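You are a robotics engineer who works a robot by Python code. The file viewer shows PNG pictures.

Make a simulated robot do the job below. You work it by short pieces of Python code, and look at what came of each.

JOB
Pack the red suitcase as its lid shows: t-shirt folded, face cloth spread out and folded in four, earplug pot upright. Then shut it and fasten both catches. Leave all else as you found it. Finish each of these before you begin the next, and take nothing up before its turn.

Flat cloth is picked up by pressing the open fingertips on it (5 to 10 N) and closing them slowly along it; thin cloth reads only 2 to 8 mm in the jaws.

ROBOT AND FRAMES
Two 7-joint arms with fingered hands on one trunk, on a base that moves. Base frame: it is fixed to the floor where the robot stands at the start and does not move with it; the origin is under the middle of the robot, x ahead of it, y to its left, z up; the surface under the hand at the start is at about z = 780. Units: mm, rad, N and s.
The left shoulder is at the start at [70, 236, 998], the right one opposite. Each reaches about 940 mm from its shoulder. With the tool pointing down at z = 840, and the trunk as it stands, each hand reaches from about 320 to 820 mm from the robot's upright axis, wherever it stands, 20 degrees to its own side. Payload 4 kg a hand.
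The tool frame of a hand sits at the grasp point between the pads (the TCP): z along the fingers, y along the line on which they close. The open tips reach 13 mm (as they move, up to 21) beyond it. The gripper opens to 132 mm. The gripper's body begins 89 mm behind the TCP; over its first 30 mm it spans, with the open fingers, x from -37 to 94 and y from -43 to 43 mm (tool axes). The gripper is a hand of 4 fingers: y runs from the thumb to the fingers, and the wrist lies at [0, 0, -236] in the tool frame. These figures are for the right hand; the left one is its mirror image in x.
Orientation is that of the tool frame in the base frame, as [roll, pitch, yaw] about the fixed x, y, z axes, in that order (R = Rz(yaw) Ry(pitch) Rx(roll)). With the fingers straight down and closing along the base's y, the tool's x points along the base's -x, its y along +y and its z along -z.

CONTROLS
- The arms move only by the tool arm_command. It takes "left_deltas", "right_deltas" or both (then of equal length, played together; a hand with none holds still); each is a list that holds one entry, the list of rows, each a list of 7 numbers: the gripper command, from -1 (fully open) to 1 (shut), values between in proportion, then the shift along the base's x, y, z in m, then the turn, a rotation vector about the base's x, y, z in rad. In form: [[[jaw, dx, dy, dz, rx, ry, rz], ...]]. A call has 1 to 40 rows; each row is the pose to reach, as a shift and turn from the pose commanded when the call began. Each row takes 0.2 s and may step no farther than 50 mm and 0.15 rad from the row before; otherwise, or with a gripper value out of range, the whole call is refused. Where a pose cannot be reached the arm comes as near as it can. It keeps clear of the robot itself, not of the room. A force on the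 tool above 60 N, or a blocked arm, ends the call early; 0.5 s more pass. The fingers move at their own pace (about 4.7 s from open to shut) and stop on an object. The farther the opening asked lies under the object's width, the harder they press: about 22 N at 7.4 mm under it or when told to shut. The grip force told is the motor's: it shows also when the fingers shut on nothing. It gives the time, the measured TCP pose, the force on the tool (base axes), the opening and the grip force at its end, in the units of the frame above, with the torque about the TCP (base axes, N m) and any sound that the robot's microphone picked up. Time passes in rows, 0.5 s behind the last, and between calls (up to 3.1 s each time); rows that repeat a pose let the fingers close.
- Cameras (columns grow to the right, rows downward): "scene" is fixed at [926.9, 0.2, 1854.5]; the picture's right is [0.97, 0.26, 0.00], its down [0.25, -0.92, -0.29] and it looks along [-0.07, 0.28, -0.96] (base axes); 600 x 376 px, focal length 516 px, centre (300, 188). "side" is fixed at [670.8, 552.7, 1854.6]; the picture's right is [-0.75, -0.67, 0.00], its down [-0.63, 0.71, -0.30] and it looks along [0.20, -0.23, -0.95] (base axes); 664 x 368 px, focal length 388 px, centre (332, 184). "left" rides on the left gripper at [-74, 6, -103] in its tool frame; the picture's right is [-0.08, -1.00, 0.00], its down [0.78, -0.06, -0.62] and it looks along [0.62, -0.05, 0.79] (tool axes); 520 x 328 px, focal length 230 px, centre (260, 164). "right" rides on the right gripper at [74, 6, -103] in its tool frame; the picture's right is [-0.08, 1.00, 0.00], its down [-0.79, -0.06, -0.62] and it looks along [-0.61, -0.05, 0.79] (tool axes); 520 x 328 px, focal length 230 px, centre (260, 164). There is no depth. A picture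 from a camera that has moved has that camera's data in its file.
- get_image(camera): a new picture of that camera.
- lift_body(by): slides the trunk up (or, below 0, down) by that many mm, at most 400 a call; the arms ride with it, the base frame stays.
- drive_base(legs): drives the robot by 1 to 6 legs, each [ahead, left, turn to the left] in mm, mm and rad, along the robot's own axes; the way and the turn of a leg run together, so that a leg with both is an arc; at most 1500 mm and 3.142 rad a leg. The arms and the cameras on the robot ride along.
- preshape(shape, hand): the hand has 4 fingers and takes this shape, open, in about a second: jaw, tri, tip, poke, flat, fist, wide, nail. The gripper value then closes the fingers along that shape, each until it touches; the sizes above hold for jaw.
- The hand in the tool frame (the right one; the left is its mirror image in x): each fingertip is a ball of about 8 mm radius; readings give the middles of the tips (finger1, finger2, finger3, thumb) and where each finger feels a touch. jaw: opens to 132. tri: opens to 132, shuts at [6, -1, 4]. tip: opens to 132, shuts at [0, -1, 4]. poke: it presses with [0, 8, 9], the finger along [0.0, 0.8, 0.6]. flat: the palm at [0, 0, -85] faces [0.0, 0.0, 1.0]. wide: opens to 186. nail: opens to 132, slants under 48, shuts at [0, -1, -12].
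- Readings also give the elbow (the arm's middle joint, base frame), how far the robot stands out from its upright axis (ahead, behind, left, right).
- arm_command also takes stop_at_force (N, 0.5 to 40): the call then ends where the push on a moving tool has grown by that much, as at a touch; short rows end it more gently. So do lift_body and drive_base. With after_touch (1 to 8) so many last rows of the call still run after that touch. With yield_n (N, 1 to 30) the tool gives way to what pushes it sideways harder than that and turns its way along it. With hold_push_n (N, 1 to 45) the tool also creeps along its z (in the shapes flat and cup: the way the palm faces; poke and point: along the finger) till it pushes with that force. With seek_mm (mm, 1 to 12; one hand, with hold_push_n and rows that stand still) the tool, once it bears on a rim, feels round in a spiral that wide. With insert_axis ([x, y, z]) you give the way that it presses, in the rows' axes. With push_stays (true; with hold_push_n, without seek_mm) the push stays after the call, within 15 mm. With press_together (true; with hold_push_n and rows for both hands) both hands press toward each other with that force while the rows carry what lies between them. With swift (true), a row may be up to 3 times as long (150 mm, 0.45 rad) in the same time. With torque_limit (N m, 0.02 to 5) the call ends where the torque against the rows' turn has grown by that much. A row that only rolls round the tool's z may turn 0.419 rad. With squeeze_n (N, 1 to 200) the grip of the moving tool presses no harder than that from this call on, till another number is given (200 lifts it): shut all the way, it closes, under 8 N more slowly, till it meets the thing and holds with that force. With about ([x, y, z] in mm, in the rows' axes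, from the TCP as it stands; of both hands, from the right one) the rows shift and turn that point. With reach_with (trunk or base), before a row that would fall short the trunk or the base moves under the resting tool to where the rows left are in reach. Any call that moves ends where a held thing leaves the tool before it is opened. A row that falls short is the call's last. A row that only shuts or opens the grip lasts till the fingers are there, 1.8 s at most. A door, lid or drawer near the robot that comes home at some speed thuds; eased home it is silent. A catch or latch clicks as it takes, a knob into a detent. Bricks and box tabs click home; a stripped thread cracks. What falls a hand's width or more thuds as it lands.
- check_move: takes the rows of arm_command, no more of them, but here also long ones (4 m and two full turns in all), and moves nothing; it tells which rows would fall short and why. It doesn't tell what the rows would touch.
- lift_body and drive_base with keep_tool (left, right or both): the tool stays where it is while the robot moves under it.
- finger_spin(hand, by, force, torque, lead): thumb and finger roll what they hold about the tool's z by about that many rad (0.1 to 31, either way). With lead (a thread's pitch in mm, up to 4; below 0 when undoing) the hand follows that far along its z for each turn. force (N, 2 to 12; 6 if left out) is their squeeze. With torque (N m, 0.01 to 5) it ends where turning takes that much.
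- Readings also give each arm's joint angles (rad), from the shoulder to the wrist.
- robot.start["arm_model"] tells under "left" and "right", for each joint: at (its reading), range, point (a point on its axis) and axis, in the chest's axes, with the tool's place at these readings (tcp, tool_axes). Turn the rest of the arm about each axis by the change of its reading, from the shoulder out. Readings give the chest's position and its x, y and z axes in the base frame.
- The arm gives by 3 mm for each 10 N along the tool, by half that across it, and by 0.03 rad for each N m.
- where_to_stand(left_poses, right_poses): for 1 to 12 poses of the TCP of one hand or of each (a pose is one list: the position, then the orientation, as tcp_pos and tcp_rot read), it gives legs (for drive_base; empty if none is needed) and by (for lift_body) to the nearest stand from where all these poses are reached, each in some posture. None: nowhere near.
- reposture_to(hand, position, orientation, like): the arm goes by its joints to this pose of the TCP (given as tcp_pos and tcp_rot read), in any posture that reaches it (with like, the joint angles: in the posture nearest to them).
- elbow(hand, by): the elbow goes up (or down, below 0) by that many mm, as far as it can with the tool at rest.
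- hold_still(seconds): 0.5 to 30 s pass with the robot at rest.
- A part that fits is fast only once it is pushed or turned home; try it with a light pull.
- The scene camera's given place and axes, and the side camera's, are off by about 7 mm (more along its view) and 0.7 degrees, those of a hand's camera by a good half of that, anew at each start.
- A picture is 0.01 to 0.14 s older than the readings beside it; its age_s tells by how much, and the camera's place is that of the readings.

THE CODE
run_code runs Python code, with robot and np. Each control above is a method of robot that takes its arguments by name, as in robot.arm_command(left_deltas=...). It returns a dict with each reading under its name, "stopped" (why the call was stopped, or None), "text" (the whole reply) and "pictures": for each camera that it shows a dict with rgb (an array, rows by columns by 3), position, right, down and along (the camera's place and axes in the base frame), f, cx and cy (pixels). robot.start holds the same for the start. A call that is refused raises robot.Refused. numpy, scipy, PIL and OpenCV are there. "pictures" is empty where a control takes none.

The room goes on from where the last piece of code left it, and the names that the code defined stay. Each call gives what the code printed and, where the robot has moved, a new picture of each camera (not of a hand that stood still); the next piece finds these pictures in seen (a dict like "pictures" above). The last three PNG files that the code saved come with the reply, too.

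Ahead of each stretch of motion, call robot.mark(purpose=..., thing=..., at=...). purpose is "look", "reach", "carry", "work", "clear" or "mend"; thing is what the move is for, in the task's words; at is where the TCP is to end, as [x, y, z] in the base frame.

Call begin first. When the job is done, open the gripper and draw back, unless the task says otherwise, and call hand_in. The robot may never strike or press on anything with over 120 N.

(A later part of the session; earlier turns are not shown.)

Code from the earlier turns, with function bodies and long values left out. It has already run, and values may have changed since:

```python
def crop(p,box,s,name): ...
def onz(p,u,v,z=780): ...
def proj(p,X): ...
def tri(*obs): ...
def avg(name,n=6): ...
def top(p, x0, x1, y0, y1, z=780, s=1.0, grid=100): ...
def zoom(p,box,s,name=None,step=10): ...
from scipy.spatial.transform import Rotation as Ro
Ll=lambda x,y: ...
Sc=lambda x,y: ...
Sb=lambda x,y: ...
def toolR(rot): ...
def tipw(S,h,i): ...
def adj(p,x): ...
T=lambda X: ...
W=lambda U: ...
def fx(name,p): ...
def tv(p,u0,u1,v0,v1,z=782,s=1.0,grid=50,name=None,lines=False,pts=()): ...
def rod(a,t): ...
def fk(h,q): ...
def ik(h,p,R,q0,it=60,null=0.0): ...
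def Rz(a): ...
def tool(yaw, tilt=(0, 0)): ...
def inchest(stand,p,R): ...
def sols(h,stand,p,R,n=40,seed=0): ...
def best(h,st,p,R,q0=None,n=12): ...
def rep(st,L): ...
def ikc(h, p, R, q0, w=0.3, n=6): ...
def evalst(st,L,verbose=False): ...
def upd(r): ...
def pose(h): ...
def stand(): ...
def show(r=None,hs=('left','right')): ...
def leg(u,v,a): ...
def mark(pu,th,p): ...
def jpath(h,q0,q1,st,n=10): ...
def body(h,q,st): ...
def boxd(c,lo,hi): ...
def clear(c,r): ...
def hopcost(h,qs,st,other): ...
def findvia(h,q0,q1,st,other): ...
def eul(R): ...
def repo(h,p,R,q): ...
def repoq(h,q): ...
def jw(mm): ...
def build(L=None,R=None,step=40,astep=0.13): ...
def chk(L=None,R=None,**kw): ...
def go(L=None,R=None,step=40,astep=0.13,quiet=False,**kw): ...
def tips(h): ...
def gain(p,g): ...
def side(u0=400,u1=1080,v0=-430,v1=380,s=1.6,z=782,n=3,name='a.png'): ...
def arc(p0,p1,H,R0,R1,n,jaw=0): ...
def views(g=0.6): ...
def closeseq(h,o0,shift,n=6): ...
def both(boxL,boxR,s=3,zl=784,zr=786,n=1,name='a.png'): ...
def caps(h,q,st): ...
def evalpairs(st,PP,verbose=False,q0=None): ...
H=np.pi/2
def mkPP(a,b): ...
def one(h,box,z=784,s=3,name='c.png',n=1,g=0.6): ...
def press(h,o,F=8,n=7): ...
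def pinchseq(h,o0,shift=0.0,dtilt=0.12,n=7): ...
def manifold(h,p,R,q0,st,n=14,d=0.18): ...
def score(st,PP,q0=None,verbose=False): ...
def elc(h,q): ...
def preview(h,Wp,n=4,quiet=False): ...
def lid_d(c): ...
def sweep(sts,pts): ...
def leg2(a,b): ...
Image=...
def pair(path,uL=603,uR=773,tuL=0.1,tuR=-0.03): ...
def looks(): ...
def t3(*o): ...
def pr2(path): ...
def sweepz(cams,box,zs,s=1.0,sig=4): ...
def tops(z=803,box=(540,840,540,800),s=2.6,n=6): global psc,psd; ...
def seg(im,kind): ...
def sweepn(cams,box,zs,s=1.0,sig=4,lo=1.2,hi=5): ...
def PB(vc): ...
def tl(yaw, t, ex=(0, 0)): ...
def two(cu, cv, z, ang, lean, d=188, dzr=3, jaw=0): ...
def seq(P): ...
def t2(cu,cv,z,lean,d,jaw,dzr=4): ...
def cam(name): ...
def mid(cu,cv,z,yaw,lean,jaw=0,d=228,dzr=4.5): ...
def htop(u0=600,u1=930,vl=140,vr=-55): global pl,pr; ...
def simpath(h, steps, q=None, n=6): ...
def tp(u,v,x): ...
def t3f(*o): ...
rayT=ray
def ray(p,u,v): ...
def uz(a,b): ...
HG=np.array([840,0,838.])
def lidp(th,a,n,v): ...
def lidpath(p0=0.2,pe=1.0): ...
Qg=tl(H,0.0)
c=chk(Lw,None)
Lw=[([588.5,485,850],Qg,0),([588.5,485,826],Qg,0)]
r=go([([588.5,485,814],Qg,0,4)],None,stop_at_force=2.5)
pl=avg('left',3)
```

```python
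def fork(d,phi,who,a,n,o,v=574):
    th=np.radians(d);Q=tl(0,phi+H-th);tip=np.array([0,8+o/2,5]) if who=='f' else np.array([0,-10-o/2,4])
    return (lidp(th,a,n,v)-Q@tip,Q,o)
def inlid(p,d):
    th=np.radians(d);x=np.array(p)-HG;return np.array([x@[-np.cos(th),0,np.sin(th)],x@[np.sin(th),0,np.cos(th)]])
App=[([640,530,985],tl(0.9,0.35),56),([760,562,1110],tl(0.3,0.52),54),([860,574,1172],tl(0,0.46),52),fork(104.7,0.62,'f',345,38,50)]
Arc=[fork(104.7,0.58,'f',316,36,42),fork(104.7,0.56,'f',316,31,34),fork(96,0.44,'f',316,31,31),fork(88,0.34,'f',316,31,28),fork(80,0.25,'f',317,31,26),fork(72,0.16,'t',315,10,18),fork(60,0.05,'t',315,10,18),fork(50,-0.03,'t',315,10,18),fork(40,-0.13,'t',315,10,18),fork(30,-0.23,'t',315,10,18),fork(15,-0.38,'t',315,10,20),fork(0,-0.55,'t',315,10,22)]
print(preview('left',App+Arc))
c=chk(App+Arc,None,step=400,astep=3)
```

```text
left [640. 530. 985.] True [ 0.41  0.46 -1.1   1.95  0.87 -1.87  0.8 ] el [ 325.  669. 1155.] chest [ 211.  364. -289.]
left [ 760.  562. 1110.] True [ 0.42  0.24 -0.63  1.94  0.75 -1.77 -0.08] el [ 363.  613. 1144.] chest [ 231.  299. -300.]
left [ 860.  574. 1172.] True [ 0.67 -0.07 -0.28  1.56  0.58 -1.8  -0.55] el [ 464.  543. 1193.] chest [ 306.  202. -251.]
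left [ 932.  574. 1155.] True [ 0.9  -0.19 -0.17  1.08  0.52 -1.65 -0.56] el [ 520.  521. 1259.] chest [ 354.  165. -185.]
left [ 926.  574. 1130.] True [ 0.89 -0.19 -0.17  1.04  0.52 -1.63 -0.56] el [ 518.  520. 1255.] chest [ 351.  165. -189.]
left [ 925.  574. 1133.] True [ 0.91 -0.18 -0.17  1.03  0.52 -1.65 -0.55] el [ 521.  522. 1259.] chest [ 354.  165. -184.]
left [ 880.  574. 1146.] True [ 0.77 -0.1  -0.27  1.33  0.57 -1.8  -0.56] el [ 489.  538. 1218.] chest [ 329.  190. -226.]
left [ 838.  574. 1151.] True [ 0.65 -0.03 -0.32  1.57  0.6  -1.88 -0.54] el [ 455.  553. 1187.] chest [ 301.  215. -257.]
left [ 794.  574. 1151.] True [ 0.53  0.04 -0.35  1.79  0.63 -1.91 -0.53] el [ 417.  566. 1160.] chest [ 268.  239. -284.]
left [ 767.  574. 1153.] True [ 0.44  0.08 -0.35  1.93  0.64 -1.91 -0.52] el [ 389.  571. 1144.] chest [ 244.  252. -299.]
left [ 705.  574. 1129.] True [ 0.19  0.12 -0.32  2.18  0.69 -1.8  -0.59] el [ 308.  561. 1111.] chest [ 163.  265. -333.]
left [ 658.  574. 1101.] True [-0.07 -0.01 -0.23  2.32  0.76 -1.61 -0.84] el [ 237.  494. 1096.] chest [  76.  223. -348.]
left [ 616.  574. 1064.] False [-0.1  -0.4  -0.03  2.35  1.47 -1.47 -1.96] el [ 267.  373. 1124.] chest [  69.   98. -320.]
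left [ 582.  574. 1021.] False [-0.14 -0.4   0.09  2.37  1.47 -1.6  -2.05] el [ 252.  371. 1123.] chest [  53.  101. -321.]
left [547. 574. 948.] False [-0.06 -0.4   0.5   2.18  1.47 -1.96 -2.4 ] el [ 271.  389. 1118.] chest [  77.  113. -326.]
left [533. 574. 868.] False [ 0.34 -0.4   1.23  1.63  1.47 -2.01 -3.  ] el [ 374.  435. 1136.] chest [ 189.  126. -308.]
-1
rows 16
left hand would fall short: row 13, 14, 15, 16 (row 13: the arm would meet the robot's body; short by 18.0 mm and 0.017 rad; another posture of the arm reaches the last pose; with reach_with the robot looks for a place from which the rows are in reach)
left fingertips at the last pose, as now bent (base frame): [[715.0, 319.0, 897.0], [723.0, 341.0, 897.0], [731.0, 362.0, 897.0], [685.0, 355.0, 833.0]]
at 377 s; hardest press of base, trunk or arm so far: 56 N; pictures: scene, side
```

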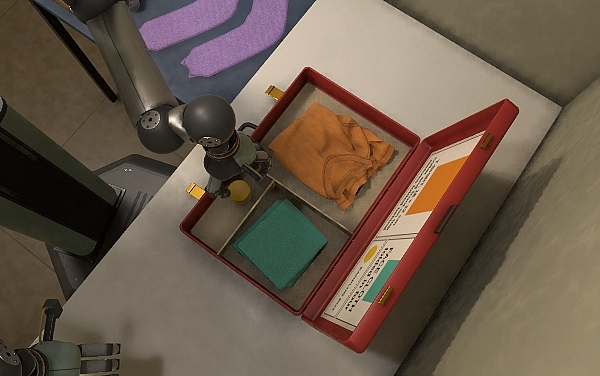

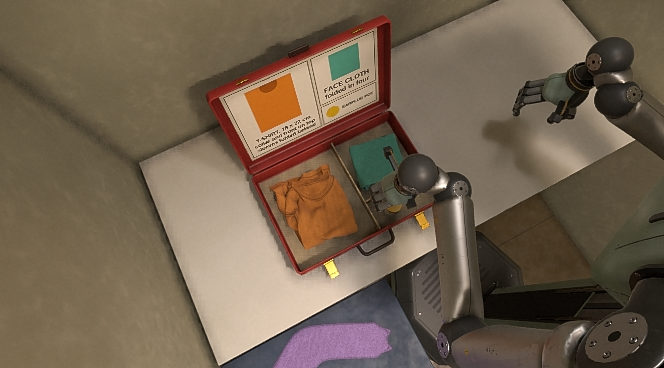

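```python
A=np.array(stand())
import io,contextlib
for D,k in [((110,260,0.3,1444),4),((100,260,0.15,1444),5),((70,260,0.25,1444),5),((50,260,0.2,1444),6)]:
    st=[(A,w[:2]) for w in App+Arc[:k+1]]+[(D,w[:2]) for w in Arc[k:]]
    f=io.StringIO()
    with contextlib.redirect_stdout(f):simpath('left',st)
    print('\n'.join(f.getvalue().split('\n')[4+k+1:]))
```

```text
[ 110.   260.     0.3 1444. ] [ 794.  574. 1151.] True [ 0.8  -0.17 -0.19  1.25  0.56 -1.65 -0.59] chest el [ 334.  170. -214.] hand [ 747.   98. -293.]
[ 110.   260.     0.3 1444. ] [ 767.  574. 1153.] True [ 0.69 -0.13 -0.23  1.44  0.58 -1.69 -0.6 ] chest el [ 311.  182. -243.] hand [ 721.  106. -291.]
[ 110.   260.     0.3 1444. ] [ 705.  574. 1129.] True [ 0.44 -0.09 -0.24  1.76  0.61 -1.65 -0.64] chest el [ 243.  196. -298.] hand [ 661.  124. -315.]
[ 110.   260.     0.3 1444. ] [ 658.  574. 1101.] True [ 0.21 -0.16 -0.15  1.95  0.6  -1.52 -0.76] chest el [ 170.  173. -326.] hand [ 616.  138. -343.]
[ 110.   260.     0.3 1444. ] [ 616.  574. 1064.] True [-0.   -0.4   0.08  2.07  0.25 -1.35 -0.79] chest el [  98.  101. -320.] hand [ 577.  150. -380.]
[ 110.   260.     0.3 1444. ] [ 582.  574. 1021.] True [-0.16 -0.4   0.28  2.08 -0.48 -1.14 -0.26] chest el [  48.  107. -323.] hand [ 544.  160. -423.]
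[ 110.   260.     0.3 1444. ] [547. 574. 948.] True [-0.29 -0.39  0.38  1.95 -0.61 -0.76 -0.27] chest el [   2.  113. -320.] hand [ 510.  171. -496.]
[ 110.   260.     0.3 1444. ] [533. 574. 868.] True [-0.3  -0.34  0.44  1.67 -0.63 -0.42 -0.37] chest el [  -4.  133. -325.] hand [ 496.  175. -576.]

[ 100.    260.      0.15 1444.  ] [ 767.  574. 1153.] True [ 0.64  0.01 -0.15  1.55  0.62 -1.75 -0.6 ] chest el [ 300.  232. -258.] hand [ 707.  211. -291.]
[ 100.    260.      0.15 1444.  ] [ 705.  574. 1129.] True [ 0.39  0.02 -0.13  1.86  0.66 -1.7  -0.65] chest el [ 229.  236. -308.] hand [ 645.  220. -315.]
[ 100.    260.      0.15 1444.  ] [ 658.  574. 1101.] True [ 0.17 -0.11 -0.03  2.04  0.65 -1.55 -0.8 ] chest el [ 159.  196. -333.] hand [ 598.  227. -343.]
[ 100.    260.      0.15 1444.  ] [ 616.  574. 1064.] True [-0.01 -0.4   0.34  2.14 -0.22 -1.37 -0.41] chest el [  95.  108. -323.] hand [ 558.  233. -380.]
[ 100.    260.      0.15 1444.  ] [ 582.  574. 1021.] True [-0.15 -0.4   0.48  2.14 -0.65 -1.12 -0.11] chest el [  48.  112. -325.] hand [ 524.  238. -423.]
[ 100.    260.      0.15 1444.  ] [547. 574. 948.] True [-0.31 -0.4   0.53  2.   -0.66 -0.72 -0.2 ] chest el [  -5.  114. -318.] hand [ 489.  244. -496.]
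[ 100.    260.      0.15 1444.  ] [533. 574. 868.] True [-0.32 -0.36  0.58  1.72 -0.65 -0.38 -0.32] chest el [ -11.  130. -322.] hand [ 475.  246. -576.]

[  70.    260.      0.25 1444.  ] [ 767.  574. 1153.] True [ 0.77 -0.14 -0.14  1.3   0.57 -1.61 -0.61] chest el [ 329.  181. -223.] hand [ 753.  132. -291.]
[  70.    260.      0.25 1444.  ] [ 705.  574. 1129.] True [ 0.51 -0.11 -0.16  1.65  0.61 -1.6  -0.66] chest el [ 263.  192. -284.] hand [ 693.  147. -315.]
[  70.    260.      0.25 1444.  ] [ 658.  574. 1101.] True [ 0.29 -0.18 -0.08  1.86  0.58 -1.49 -0.77] chest el [ 195.  168. -317.] hand [ 647.  159. -343.]
[  70.    260.      0.25 1444.  ] [ 616.  574. 1064.] True [ 0.1  -0.4   0.12  1.98  0.38 -1.33 -0.88] chest el [ 131.  102. -316.] hand [ 607.  169. -380.]
[  70.    260.      0.25 1444.  ] [ 582.  574. 1021.] True [-0.07 -0.4   0.29  2.01 -0.34 -1.14 -0.35] chest el [  75.  107. -324.] hand [ 574.  177. -423.]
[  70.    260.      0.25 1444.  ] [547. 574. 948.] True [-0.21 -0.4   0.41  1.89 -0.54 -0.78 -0.31] chest el [  28.  112. -324.] hand [ 540.  186. -496.]
[  70.    260.      0.25 1444.  ] [533. 574. 868.] True [-0.22 -0.34  0.47  1.62 -0.58 -0.43 -0.38] chest el [  21.  132. -329.] hand [ 526.  190. -576.]

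[  50.   260.     0.2 1444. ] [ 705.  574. 1129.] True [ 0.54 -0.1  -0.11  1.61  0.64 -1.59 -0.7 ] chest el [ 272.  198. -279.] hand [ 704.  178. -315.]
[  50.   260.     0.2 1444. ] [ 658.  574. 1101.] True [ 0.32 -0.18 -0.03  1.83  0.61 -1.48 -0.8 ] chest el [ 205.  172. -313.] hand [ 658.  187. -343.]
[  50.   260.     0.2 1444. ] [ 616.  574. 1064.] True [ 0.15 -0.4   0.18  1.95  0.42 -1.32 -0.92] chest el [ 146.  104. -313.] hand [ 618.  195. -380.]
[  50.   260.     0.2 1444. ] [ 582.  574. 1021.] True [-0.03 -0.4   0.34  1.99 -0.31 -1.14 -0.38] chest el [  88.  108. -324.] hand [ 584.  202. -423.]
[  50.   260.     0.2 1444. ] [547. 574. 948.] True [-0.17 -0.4   0.45  1.88 -0.52 -0.78 -0.31] chest el [  40.  112. -325.] hand [ 550.  209. -496.]
[  50.   260.     0.2 1444. ] [533. 574. 868.] True [-0.19 -0.34  0.51  1.61 -0.57 -0.44 -0.39] chest el [  32.  132. -331.] hand [ 535.  212. -576.]
at 377 s; hardest press of base, trunk or arm so far: 56 N; pictures: none, as the robot has not moved
```

```python
def fork(d,phi,who,a,n,o,rho=0,v=574):
    th=np.radians(d);Q=tl(0,phi+H-th)@Ro.from_rotvec([0,rho,0]).as_matrix();tip=np.array([0,8+o/2,5]) if who=='f' else np.array([0,-10-o/2,4])
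    return (lidp(th,a,n,v)-Q@tip,Q,o)
print(fork(0,-0.5,'t',315,10,20,0.3)[1][:,2])
def arcs(k):
    return [fork(104.7,0.58,'f',316,36,42),fork(104.7,0.56,'f',316,31,34),fork(96,0.44,'f',316,31,31),fork(88,0.34,'f',316,31,28),fork(80,0.25,'f',317,31,26,0.1*k),fork(72,0.16,'t',315,10,18,0.3*k),fork(60,0.05,'t',315,10,18,0.55*k),fork(50,-0.05,'t',315,10,18,0.8*k),fork(40,-0.17,'t',315,10,18,k),fork(30,-0.28,'t',315,10,18,k),fork(15,-0.45,'t',315,10,20,k),fork(0,-0.62,'t',315,10,22,k)]
for k in (0.25,0.4):
    Arc=arcs(k);print(preview('left',App+Arc));c=chk(App+Arc,None,step=400,astep=3)
```

```text
[ 0.84  0.3  -0.46]
left [640. 530. 985.] True [ 0.41  0.46 -1.1   1.95  0.87 -1.87  0.8 ] el [ 325.  669. 1155.] chest [ 211.  364. -289.]
left [ 760.  562. 1110.] True [ 0.42  0.24 -0.63  1.94  0.75 -1.77 -0.08] el [ 363.  613. 1144.] chest [ 231.  299. -300.]
left [ 860.  574. 1172.] True [ 0.67 -0.07 -0.28  1.56  0.58 -1.8  -0.55] el [ 464.  543. 1193.] chest [ 306.  202. -251.]
left [ 932.  574. 1155.] True [ 0.9  -0.19 -0.17  1.08  0.52 -1.65 -0.56] el [ 520.  521. 1259.] chest [ 354.  165. -185.]
left [ 926.  574. 1130.] True [ 0.89 -0.19 -0.17  1.04  0.52 -1.63 -0.56] el [ 518.  520. 1255.] chest [ 351.  165. -189.]
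left [ 925.  574. 1133.] True [ 0.91 -0.18 -0.17  1.03  0.52 -1.65 -0.55] el [ 521.  522. 1259.] chest [ 354.  165. -184.]
left [ 880.  574. 1146.] True [ 0.77 -0.1  -0.27  1.33  0.57 -1.8  -0.56] el [ 489.  538. 1218.] chest [ 329.  190. -226.]
left [ 838.  574. 1151.] True [ 0.65 -0.03 -0.32  1.57  0.6  -1.88 -0.54] el [ 455.  553. 1187.] chest [ 301.  215. -257.]
left [ 794.  574. 1151.] True [ 0.53  0.06 -0.38  1.8   0.63 -1.91 -0.5 ] el [ 416.  572. 1161.] chest [ 270.  245. -283.]
left [ 767.  574. 1153.] True [ 0.47  0.15 -0.45  1.94  0.64 -1.9  -0.41] el [ 387.  594. 1150.] chest [ 248.  274. -294.]
left [ 705.  573. 1129.] True [ 0.27  0.34 -0.56  2.19  0.67 -1.77 -0.27] el [ 306.  631. 1131.] chest [ 182.  333. -313.]
left [ 658.  573. 1100.] True [ 0.15  0.57 -0.71  2.33  0.66 -1.59 -0.02] el [ 241.  684. 1148.] chest [ 136.  403. -296.]
left [ 617.  573. 1063.] True [ 0.35  0.93 -1.17  2.38  0.52 -1.43  0.59] el [ 236.  778. 1232.] chest [ 158.  494. -212.]
left [ 583.  573. 1020.] True [ 1.57  0.71 -2.57  2.36 -0.08 -1.39  2.13] el [ 425.  787. 1419.] chest [341. 448. -24.]
left [548. 573. 947.] False [ 1.34  0.42 -2.57  2.18 -0.76 -1.61  3.  ] el [ 484.  715. 1346.] chest [376. 361. -98.]
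left [534. 573. 867.] False [ 1.1   0.31 -2.57  1.9  -0.67 -1.7   3.  ] el [ 475.  673. 1271.] chest [ 356.  324. -173.]
-1
rows 16
left hand would fall short: row 15, 16 (row 15: joint 3, 7 at its end (1 is at the shoulder); short by 30.0 mm and 0.035 rad; another posture of the arm reaches the last pose; with reach_with the robot looks for a place from which the rows are in reach)
left fingertips at the last pose, as now bent (base frame): [[722.0, 317.0, 892.0], [726.0, 340.0, 895.0], [729.0, 362.0, 898.0], [684.0, 355.0, 833.0]]
left [640. 530. 985.] True [ 0.41  0.46 -1.1   1.95  0.87 -1.87  0.8 ] el [ 325.  669. 1155.] chest [ 211.  364. -289.]
left [ 760.  562. 1110.] True [ 0.42  0.24 -0.63  1.94  0.75 -1.77 -0.08] el [ 363.  613. 1144.] chest [ 231.  299. -300.]
left [ 860.  574. 1172.] True [ 0.67 -0.07 -0.28  1.56  0.58 -1.8  -0.55] el [ 464.  543. 1193.] chest [ 306.  202. -251.]
left [ 932.  574. 1155.] True [ 0.9  -0.19 -0.17  1.08  0.52 -1.65 -0.56] el [ 520.  521. 1259.] chest [ 354.  165. -185.]
left [ 926.  574. 1130.] True [ 0.89 -0.19 -0.17  1.04  0.52 -1.63 -0.56] el [ 518.  520. 1255.] chest [ 351.  165. -189.]
left [ 925.  574. 1133.] True [ 0.91 -0.18 -0.17  1.03  0.52 -1.65 -0.55] el [ 521.  522. 1259.] chest [ 354.  165. -184.]
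left [ 880.  574. 1146.] True [ 0.77 -0.1  -0.27  1.33  0.57 -1.8  -0.56] el [ 489.  538. 1218.] chest [ 329.  190. -226.]
left [ 838.  574. 1151.] True [ 0.65 -0.03 -0.32  1.57  0.6  -1.88 -0.54] el [ 455.  553. 1187.] chest [ 301.  215. -257.]
left [ 794.  574. 1151.] True [ 0.54  0.08 -0.4   1.8   0.63 -1.91 -0.48] el [ 416.  576. 1162.] chest [ 270.  248. -282.]
left [ 767.  574. 1153.] True [ 0.49  0.2  -0.52  1.94  0.63 -1.89 -0.35] el [ 388.  608. 1154.] chest [ 253.  287. -289.]
left [ 705.  573. 1129.] True [ 0.36  0.45 -0.71  2.19  0.64 -1.78 -0.07] el [ 316.  670. 1152.] chest [ 202.  367. -291.]
left [ 658.  573. 1100.] True [ 0.43  0.75 -1.05  2.31  0.51 -1.67  0.44] el [ 285.  747. 1203.] chest [ 196.  450. -240.]
left [ 617.  572. 1063.] True [ 0.75  0.91 -1.52  2.35  0.13 -1.63  1.18] el [ 306.  794. 1272.] chest [ 230.  489. -172.]
left [ 583.  572. 1020.] True [ 1.1   0.86 -2.01  2.32 -0.3  -1.61  1.94] el [ 361.  799. 1321.] chest [ 284.  478. -122.]
left [549. 572. 947.] True [ 1.24  0.52 -2.47  2.15 -0.47 -1.69  2.62] el [ 453.  736. 1322.] chest [ 354.  390. -122.]
left [534. 572. 867.] False [ 1.06  0.32 -2.57  1.84 -0.64 -1.73  3.  ] el [ 466.  674. 1260.] chest [ 348.  327. -184.]
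-1
rows 16
every row is in reach
left fingertips at the last pose, as now bent (base frame): [[725.0, 318.0, 890.0], [726.0, 340.0, 895.0], [726.0, 362.0, 900.0], [684.0, 355.0, 833.0]]
at 377 s; hardest press of base, trunk or arm so far: 56 N; pictures: scene, side
```

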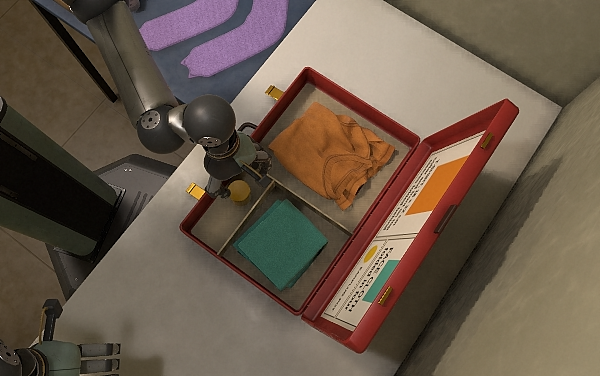

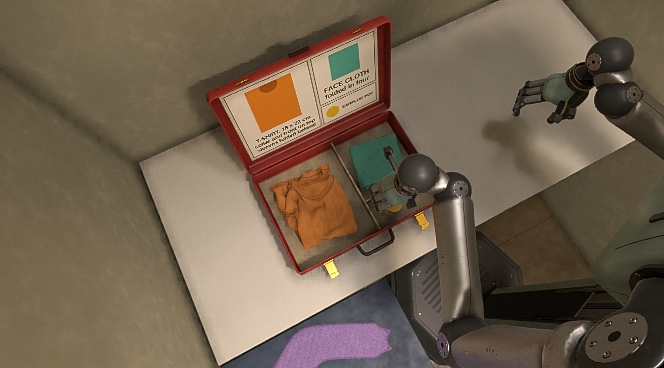

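```python
for D,k,rho in [((100,260,0.2,1444),4,0.12),((100,260,0.2,1444),4,0.2),((100,260,0.2,1444),4,0.3),((100,260,0.3,1444),4,0.2)]:
    Arc=arcs(rho)
    st=[(A,w[:2]) for w in App+Arc[:k+1]]+[(D,w[:2]) for w in Arc[k:]]
    st+=[(D,([487,714,800],tl(0.35,0.8))),(D,([520,714,850],tl(0.35,0.8))),(D,([487,434,800],tl(0.1,0.8))),(D,([520,434,850],tl(0.1,0.8)))]
    f=io.StringIO()
    with contextlib.redirect_stdout(f):simpath('left',st)
    print(rho);print('\n'.join(f.getvalue().split('\n')[4+k+1:]))
```

```text
0.12
[ 100.   260.     0.2 1444. ] [ 794.  574. 1151.] True [ 0.77 -0.07 -0.16  1.32  0.58 -1.69 -0.58] chest el [ 331.  206. -226.] hand [ 743.  170. -293.]
[ 100.   260.     0.2 1444. ] [ 767.  574. 1153.] True [ 0.67 -0.02 -0.22  1.5   0.61 -1.71 -0.56] chest el [ 307.  221. -252.] hand [ 716.  175. -291.]
[ 100.   260.     0.2 1444. ] [ 705.  574. 1129.] True [ 0.42  0.06 -0.28  1.82  0.67 -1.67 -0.55] chest el [ 238.  246. -303.] hand [ 655.  187. -315.]
[ 100.   260.     0.2 1444. ] [ 658.  574. 1100.] True [ 0.22  0.08 -0.29  1.99  0.7  -1.54 -0.56] chest el [ 172.  255. -331.] hand [ 609.  197. -344.]
[ 100.   260.     0.2 1444. ] [ 617.  574. 1063.] True [ 0.   -0.01 -0.21  2.09  0.66 -1.35 -0.65] chest el [ 100.  223. -346.] hand [ 569.  205. -381.]
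[ 100.   260.     0.2 1444. ] [ 583.  574. 1020.] True [-0.2  -0.35  0.08  2.13  0.23 -1.11 -0.69] chest el [  33.  119. -327.] hand [ 536.  211. -424.]
[ 100.   260.     0.2 1444. ] [548. 574. 947.] True [-0.35 -0.4   0.28  2.02 -0.22 -0.78 -0.44] chest el [ -15.  108. -314.] hand [ 502.  218. -497.]
[ 100.   260.     0.2 1444. ] [534. 574. 867.] True [-0.37 -0.35  0.35  1.76 -0.33 -0.43 -0.4 ] chest el [ -24.  127. -318.] hand [ 488.  221. -577.]
[ 100.   260.     0.2 1444. ] [487. 714. 800.] True [-0.23 -0.2   0.57  1.55 -0.33 -0.49 -0.19] chest el [  15.  183. -340.] hand [ 469.  368. -644.]
[ 100.   260.     0.2 1444. ] [520. 714. 850.] True [-0.2  -0.22  0.54  1.68 -0.3  -0.64 -0.18] chest el [  27.  175. -341.] hand [ 502.  362. -594.]
[ 100.   260.     0.2 1444. ] [487. 434. 800.] True [-0.52 -0.4   0.04  1.64 -0.01 -0.34 -0.46] chest el [ -63.  100. -293.] hand [ 414.   94. -644.]
[ 100.   260.     0.2 1444. ] [520. 434. 850.] True [-0.5  -0.4  -0.05  1.77  0.1  -0.48 -0.49] chest el [ -56.   97. -295.] hand [ 446.   87. -594.]

0.2
[ 100.   260.     0.2 1444. ] [ 794.  574. 1151.] True [ 0.77 -0.06 -0.17  1.33  0.58 -1.69 -0.57] chest el [ 330.  207. -226.] hand [ 743.  170. -293.]
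[ 100.   260.     0.2 1444. ] [ 767.  574. 1153.] True [ 0.67 -0.   -0.26  1.51  0.62 -1.71 -0.54] chest el [ 307.  226. -252.] hand [ 716.  175. -291.]
[ 100.   260.     0.2 1444. ] [ 705.  574. 1129.] True [ 0.44  0.12 -0.35  1.82  0.69 -1.66 -0.48] chest el [ 241.  264. -300.] hand [ 655.  187. -315.]
[ 100.   260.     0.2 1444. ] [ 658.  573. 1100.] True [ 0.26  0.22 -0.43  1.99  0.74 -1.54 -0.42] chest el [ 182.  296. -322.] hand [ 609.  196. -344.]
[ 100.   260.     0.2 1444. ] [ 617.  573. 1063.] True [ 0.08  0.27 -0.48  2.08  0.79 -1.37 -0.39] chest el [ 124.  314. -334.] hand [ 569.  204. -381.]
[ 100.   260.     0.2 1444. ] [ 583.  573. 1020.] True [-0.18  0.11 -0.29  2.11  0.54 -1.11 -0.37] chest el [  36.  265. -345.] hand [ 536.  211. -424.]
[ 100.   260.     0.2 1444. ] [548. 573. 947.] True [-0.38  0.09 -0.19  2.01  0.27 -0.74 -0.17] chest el [ -33.  258. -332.] hand [ 502.  218. -497.]
[ 100.   260.     0.2 1444. ] [534. 573. 867.] True [-0.42  0.09 -0.17  1.76  0.2  -0.38 -0.07] chest el [ -43.  261. -329.] hand [ 488.  221. -577.]
[ 100.   260.     0.2 1444. ] [487. 714. 800.] True [-0.36  0.21  0.09  1.56 -0.06 -0.42  0.29] chest el [ -23.  310. -327.] hand [ 469.  368. -644.]
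[ 100.   260.     0.2 1444. ] [520. 714. 850.] True [-0.33  0.22  0.09  1.69 -0.09 -0.58  0.31] chest el [ -11.  313. -330.] hand [ 502.  362. -594.]
[ 100.   260.     0.2 1444. ] [487. 434. 800.] True [-0.46 -0.03 -0.36  1.64  0.3  -0.38 -0.09] chest el [ -59.  213. -323.] hand [ 414.   94. -644.]
[ 100.   260.     0.2 1444. ] [520. 434. 850.] True [-0.43 -0.05 -0.37  1.76  0.34 -0.53 -0.16] chest el [ -49.  206. -327.] hand [ 446.   87. -594.]

0.3
[ 100.   260.     0.2 1444. ] [ 794.  574. 1151.] True [ 0.77 -0.06 -0.19  1.33  0.58 -1.69 -0.56] chest el [ 330.  208. -226.] hand [ 743.  170. -293.]
[ 100.   260.     0.2 1444. ] [ 767.  574. 1153.] True [ 0.67  0.02 -0.3   1.51  0.63 -1.71 -0.5 ] chest el [ 308.  233. -251.] hand [ 716.  175. -291.]
[ 100.   260.     0.2 1444. ] [ 705.  573. 1129.] True [ 0.47  0.19 -0.46  1.81  0.71 -1.67 -0.4 ] chest el [ 247.  285. -293.] hand [ 655.  187. -315.]
[ 100.   260.     0.2 1444. ] [ 658.  573. 1100.] True [ 0.35  0.37 -0.64  1.98  0.79 -1.57 -0.23] chest el [ 204.  344. -300.] hand [ 609.  196. -344.]
[ 100.   260.     0.2 1444. ] [ 617.  573. 1063.] True [ 0.34  0.58 -0.91  2.05  0.9  -1.46 -0.01] chest el [ 187.  404. -279.] hand [ 569.  204. -381.]
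[ 100.   260.     0.2 1444. ] [ 583.  573. 1020.] True [ 0.21  0.64 -0.98  2.07  0.95 -1.26  0.05] chest el [ 146.  421. -283.] hand [ 536.  211. -424.]
[ 100.   260.     0.2 1444. ] [548. 573. 947.] True [ 0.04  0.66 -1.01  1.95  0.91 -0.93  0.22] chest el [  96.  425. -289.] hand [ 502.  217. -497.]
[ 100.   260.     0.2 1444. ] [534. 573. 867.] True [-0.01  0.59 -1.06  1.68  0.88 -0.63  0.4 ] chest el [  79.  406. -302.] hand [ 488.  220. -577.]
[ 100.   260.     0.2 1444. ] [487. 714. 800.] True [-0.09  0.84 -0.85  1.55  0.36 -0.51  1.05] chest el [  66.  477. -249.] hand [ 469.  368. -644.]
[ 100.   260.     0.2 1444. ] [520. 714. 850.] True [-0.05  0.9  -0.8   1.68  0.27 -0.63  1.08] chest el [  78.  492. -233.] hand [ 502.  362. -594.]
[ 100.   260.     0.2 1444. ] [487. 434. 800.] True [-0.04  0.46 -1.16  1.6   0.72 -0.63  0.54] chest el [  68.  362. -324.] hand [ 414.   94. -644.]
[ 100.   260.     0.2 1444. ] [520. 434. 850.] True [ 0.01  0.48 -1.13  1.73  0.71 -0.76  0.48] chest el [  84.  368. -320.] hand [ 446.   87. -594.]

0.2
[ 100.   260.     0.3 1444. ] [ 794.  574. 1151.] True [ 0.83 -0.17 -0.2   1.2   0.55 -1.62 -0.57] chest el [ 339.  168. -207.] hand [ 756.   95. -293.]
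[ 100.   260.     0.3 1444. ] [ 767.  574. 1153.] True [ 0.72 -0.11 -0.3   1.39  0.6  -1.66 -0.54] chest el [ 318.  187. -237.] hand [ 730.  103. -291.]
[ 100.   260.     0.3 1444. ] [ 705.  574. 1129.] True [ 0.49  0.02 -0.42  1.72  0.67 -1.62 -0.5 ] chest el [ 257.  228. -292.] hand [ 671.  121. -315.]
[ 100.   260.     0.3 1444. ] [ 658.  573. 1100.] True [ 0.32  0.13 -0.5   1.9   0.73 -1.52 -0.45] chest el [ 202.  263. -319.] hand [ 626.  134. -344.]
[ 100.   260.     0.3 1444. ] [ 617.  573. 1063.] True [ 0.15  0.19 -0.55  2.    0.77 -1.36 -0.43] chest el [ 146.  284. -335.] hand [ 587.  146. -381.]
[ 100.   260.     0.3 1444. ] [ 583.  573. 1020.] True [-0.11  0.08 -0.38  2.05  0.54 -1.11 -0.41] chest el [  60.  250. -347.] hand [ 554.  156. -424.]
[ 100.   260.     0.3 1444. ] [548. 573. 947.] True [-0.32  0.06 -0.25  1.96  0.25 -0.76 -0.22] chest el [ -11.  246. -339.] hand [ 521.  167. -497.]
[ 100.   260.     0.3 1444. ] [534. 573. 867.] True [-0.35  0.07 -0.23  1.71  0.17 -0.39 -0.11] chest el [ -23.  252. -336.] hand [ 507.  171. -577.]
[ 100.   260.     0.3 1444. ] [487. 714. 800.] True [-0.28  0.18  0.03  1.52 -0.09 -0.44  0.22] chest el [   5.  298. -336.] hand [ 504.  319. -644.]
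[ 100.   260.     0.3 1444. ] [520. 714. 850.] True [-0.24  0.18  0.03  1.64 -0.1  -0.6   0.23] chest el [  18.  298. -338.] hand [ 535.  310. -594.]
[ 100.   260.     0.3 1444. ] [487. 434. 800.] True [-0.42 -0.04 -0.41  1.59  0.27 -0.39 -0.13] chest el [ -45.  208. -328.] hand [ 421.   52. -644.]
[ 100.   260.     0.3 1444. ] [520. 434. 850.] True [-0.38 -0.07 -0.42  1.71  0.32 -0.54 -0.2 ] chest el [ -34.  198. -331.] hand [ 453.   42. -594.]
at 377 s; hardest press of base, trunk or arm so far: 56 N; pictures: none, as the robot has not moved
```

```python
Lw=[([640,530,985],tl(0.9,0.35),56),([760,562,1110],tl(0.3,0.52),54),([850,574,1160],tl(0.02,0.46),52),([900,574,1164],tl(0,0.40),52)]
print(preview('left',Lw))
c=chk(Lw,None)
if 'every row' in c['text']:
    mark('reach','suitcase lid',[926,574,1131])
    go(Lw,None)
    pl=avg('left',4);Image.fromarray(zoom(gain(pl,0.8),(0,0,520,328),3,None,20)).save('b.png')
    print(tips('left'))
```

```text
left [640. 530. 985.] True [ 0.41  0.46 -1.1   1.95  0.87 -1.87  0.8 ] el [ 325.  669. 1155.] chest [ 211.  364. -289.]
left [ 760.  562. 1110.] True [ 0.42  0.24 -0.63  1.94  0.75 -1.77 -0.08] el [ 363.  613. 1144.] chest [ 231.  299. -300.]
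left [ 850.  574. 1160.] True [ 0.63 -0.05 -0.3   1.6   0.6  -1.8  -0.53] el [ 452.  545. 1183.] chest [ 296.  208. -261.]
left [ 900.  574. 1164.] True [ 0.79 -0.13 -0.23  1.31  0.55 -1.74 -0.56] el [ 496.  531. 1227.] chest [ 334.  181. -217.]
298
rows 15
every row is in reach
left fingertips at the last pose, as now bent (base frame): [[1070.0, 185.0, 1174.0], [1078.0, 207.0, 1174.0], [1086.0, 228.0, 1174.0], [1012.0, 232.0, 1145.0]]
 | left joints allow a turn about the tool's z of: [4.014, -4.189]
 | hardest press of base, trunk or arm so far: 56 N
 | stops so far: 2
t 380.3 stand [ 230.92  258.84    0.3  1444.1 ]
left [ 900.   572.3 1163.7] z [ 0.39  0.   -0.92] y [0.92 0.   0.39] F [-2.2 -1.3  0.9] open 51.8 grip 0.0 el [ 494.  532. 1224.] q [ 0.79 -0.13 -0.23  1.33  0.52 -1.75 -0.52]
[[ 932.83  548.93 1172.03]
 [ 933.11  572.13 1172.37]
 [ 933.28  595.13 1172.99]
 [ 868.    572.52 1146.62]]
at 380 s; hardest press of base, trunk or arm so far: 56 N; pictures: scene, left, side, b.png
```

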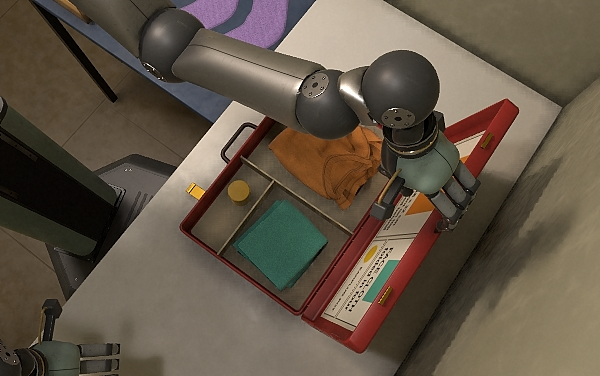

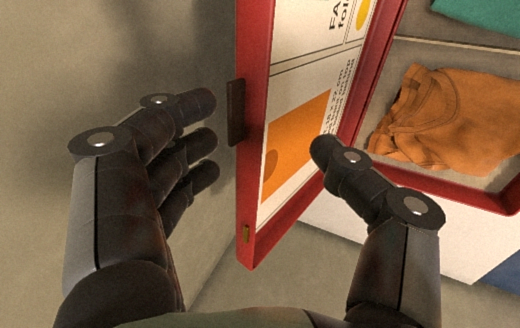

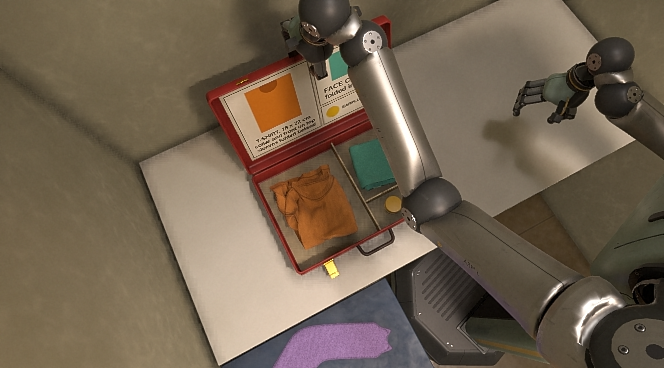

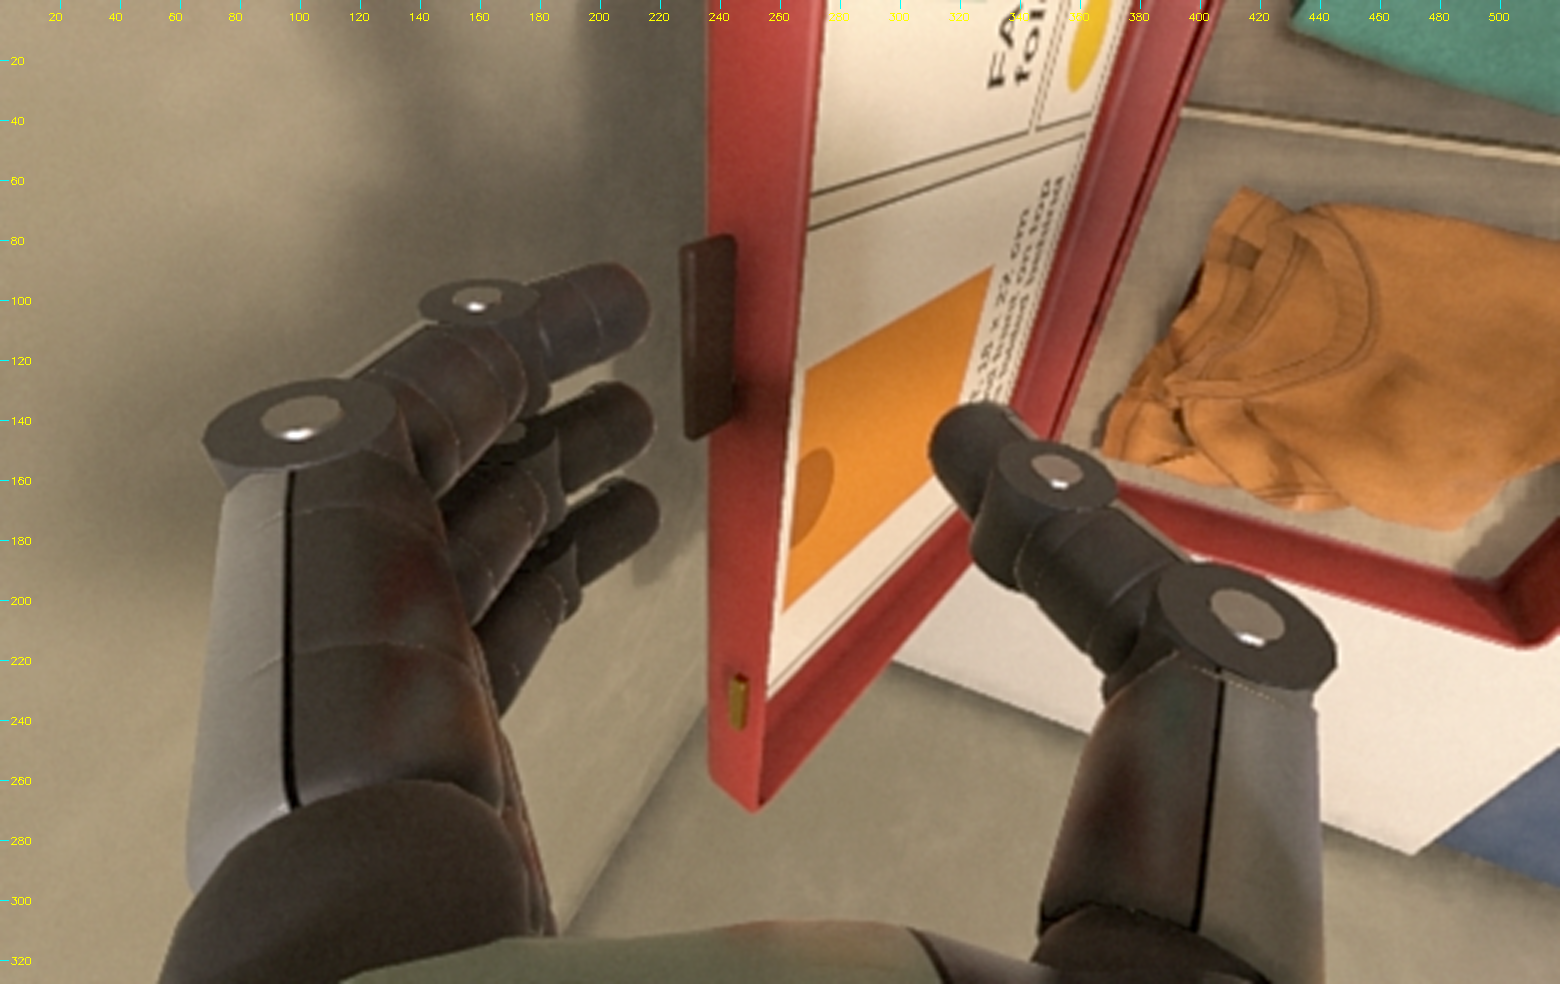

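```python
from scipy.optimize import least_squares
Pw=np.array([[938.9,593,1143.9],[939.4,546,1143.6],[934.8,594.2,1131.5],[935.5,546,1131],[927.3,709.7,1135.2]])
px=np.array([[231.3,146],[230.5,82],[245,137],[245,78.5],[246.3,233.7]])
f=lambda d:(proj(pl,W(Pw+d))-px).ravel()
s=least_squares(f,np.zeros(3));print(s.x.round(1),s.fun.round(1))
def onv(p,a,b,v):
    o,d=rayT(p,a,b);return (o+d*(v-o[1])/d[1]).round(1)
for vv in (0,s.x[1]):
    print([onv(pl,*q,P_[1]+vv) for q,P_ in zip(px,Pw)])
print(proj(pl,W(tips('left'))).round(1))
Image.fromarray(zoom(gain(pl,0.55),(180,60,300,170),9,None,10)).save('b.png')
```

```text
[-3.1  4.7 -7.7] [ 0.4 -1.3  0.3  0.1 -0.9  2.6  0.4 -0.8 -0.4 -0.5]
[array([ 932. ,  593. , 1143.7]), array([ 930.2,  546. , 1147.1]), array([ 929.6,  594.2, 1126.7]), array([ 926. ,  546. , 1137.1]), array([ 922.3,  709.7, 1130.8])]
[array([ 935.2,  597.7, 1137.9]), array([ 936.5,  550.7, 1135.9]), array([ 932.7,  598.9, 1120.2]), array([ 931.9,  550.7, 1124.9]), array([ 923.5,  714.4, 1127.9])]
[[201.1 101.6]
 [204.  140.7]
 [206.2 172.1]
 [327.7 150.8]]
at 380 s; hardest press of base, trunk or arm so far: 56 N; pictures: b.png
```

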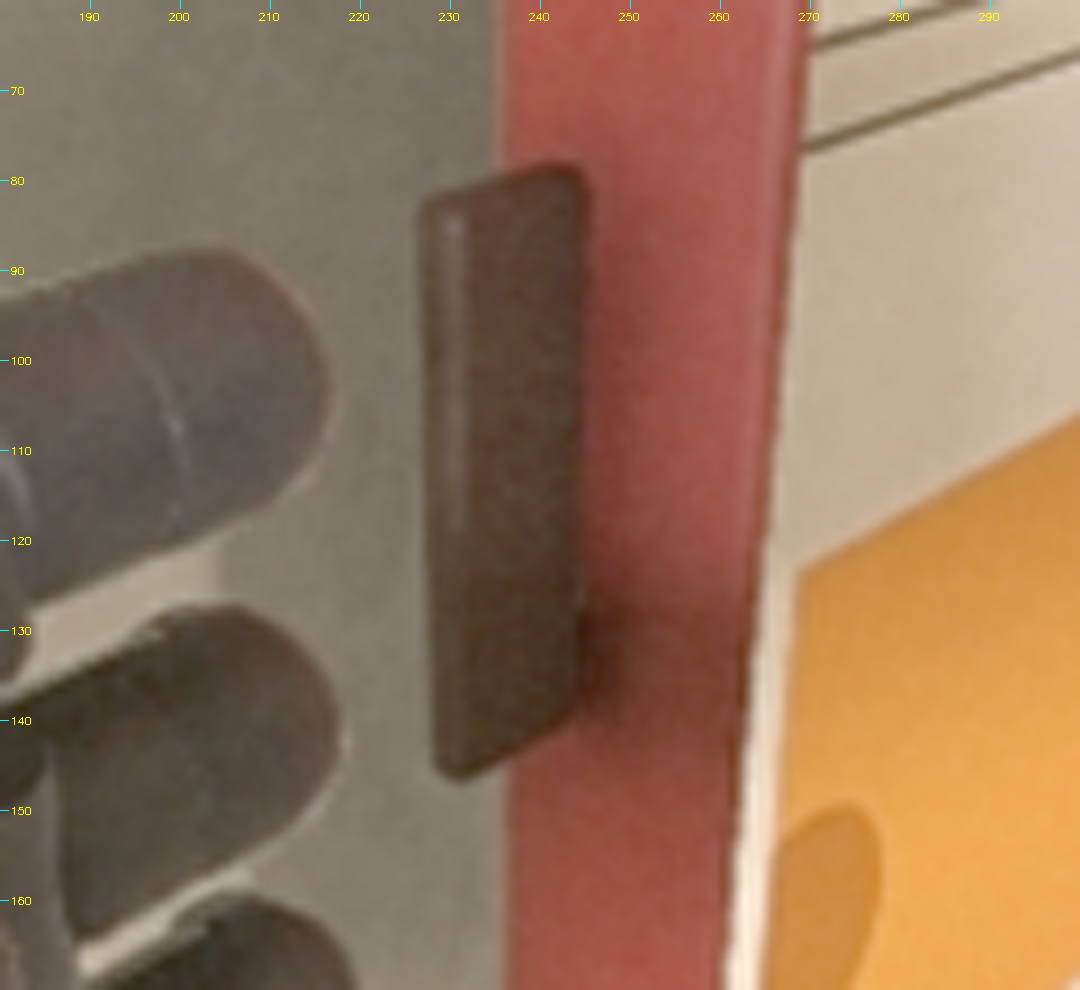

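```python
OFF=np.array([-3,0,-7.5])
def fo(d,*a,**k):
    w=fork(d,*a,**k);s=d/104.7;return (w[0]+OFF*s+np.array([0,0,-2])*(1-s),w[1],w[2])
Lw=[fo(104.7,0.6,'f',342,33,46),fo(104.7,0.56,'f',323,33,42)]
print([w[0].round() for w in Lw])
go(Lw,None,step=20,quiet=True)
r=go([fo(104.7,0.56,'f',306,32,42)+(5,)],None,stop_at_force=2.5)
print([inlid(t-OFF,104.7).round(1) for t in tips('left')],r.get('left_touch'))
pl=avg('left',3);Image.fromarray(zoom(gain(pl,0.6),(130,40,380,220),5,None,10)).save('b.png')
```

```text
[array([ 925.,  574., 1147.]), array([ 922.,  574., 1131.])]
STOPPED stopped in row 5 (left hand): the force on the tool changed by as much as was asked; the commanded pose now lies on the row's line, as far along as the tool got
 | left_touch: [-, -, [22.4, 25.0, 10.9], -]
 | left joints allow a turn about the tool's z of: [5.411, -2.443]
 | hardest press of base, trunk or arm so far: 56 N
 | stops so far: 2
 | stopped in row 5 (left hand): the force on the tool changed by as much as was asked; the commanded pose now lies on the row's line, as far along as the tool got
t 383.2 stand [ 230.92  258.84    0.3  1444.1 ]
left [ 918.5  573.6 1120.6] z [ 0.3   0.   -0.95] y [0.95 0.   0.3 ] F [-0.   0.4  0.6] open 43.1 grip 0.0 el [ 510.  523. 1245.] q [ 0.86 -0.17 -0.18  1.09  0.48 -1.66 -0.52]
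[array([312.1,  32.4]), array([311.8,  33. ]), array([311.7,  32.2]), array([282.5, -19.6])] [None, None, [22.4, 25.0, 10.9], None]
at 383 s; hardest press of base, trunk or arm so far: 56 N; pictures: scene, left, side, b.png
```

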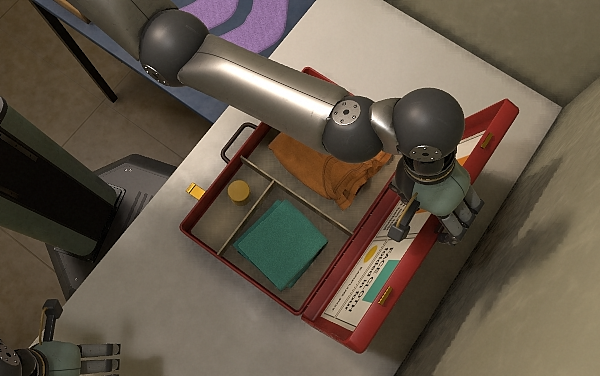

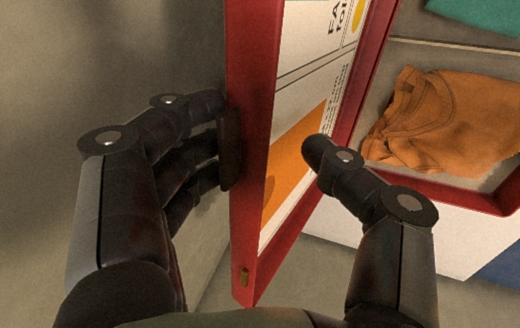

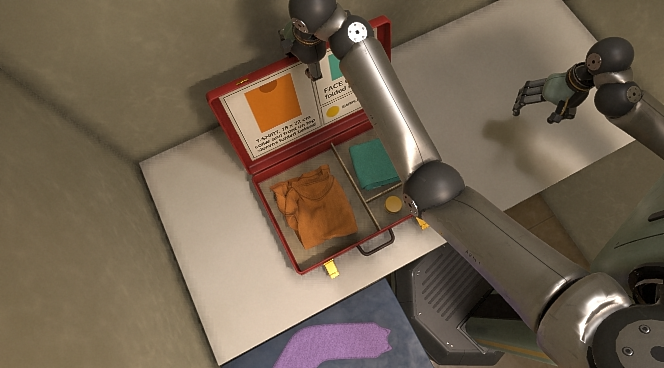

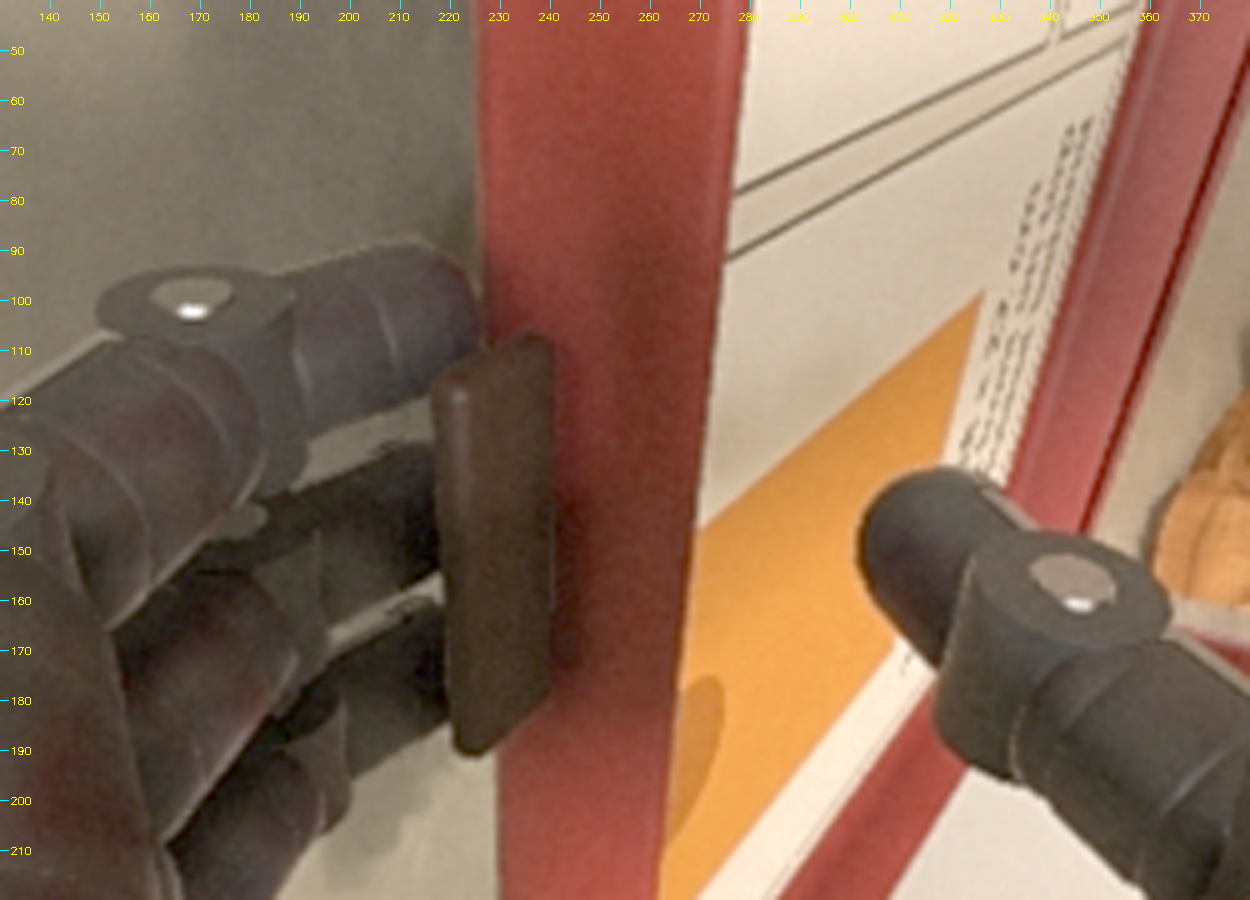

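```python
Lw=[fo(104.0,0.54,'f',314,31,36),fo(100,0.49,'f',314.5,31,31),fo(96,0.44,'f',314.5,31,31),fo(92,0.39,'f',314.5,31,28),fo(88,0.34,'f',314.5,31,28),fo(84,0.29,'f',314.5,31,28)]
c=chk(Lw,None,step=14)
if 'every row' in c['text']:
    mark('work','suitcase lid',Lw[-1][0])
    r=go(Lw,None,step=14,squeeze_n=6)
    print([inlid(t-OFF*0.8,84).round(1) for t in tips('left')],r.get('left_touch'))
    pl=avg('left',3);Image.fromarray(zoom(gain(pl,0.6),(130,40,380,220),5,None,10)).save('b.png')
```

```text
rows 11
every row is in reach
left fingertips at the last pose, as now bent (base frame): [[982.0, 220.0, 1150.0], [990.0, 242.0, 1150.0], [998.0, 263.0, 1150.0], [937.0, 261.0, 1129.0]]
 | left joints allow a turn about the tool's z of: [2.443, -3.84]
 | hardest press of base, trunk or arm so far: 56 N
 | stops so far: 2
t 385.9 stand [ 230.92  258.84    0.3  1444.1 ]
left [ 813.2  574.7 1143.7] z [ 0.39 -0.   -0.92] y [0.92 0.   0.39] F [ 0.1 -0.4  0. ] open 27.0 grip 0.1 el [ 429.  555. 1166.] q [ 0.56 -0.01 -0.3   1.71  0.53 -1.89 -0.48]
[array([314.1,  31.2]), array([314. ,  30.1]), array([313.1,  32. ]), array([302.5, -12.7])] None
at 386 s; hardest press of base, trunk or arm so far: 56 N; pictures: scene, left, side, b.png
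```

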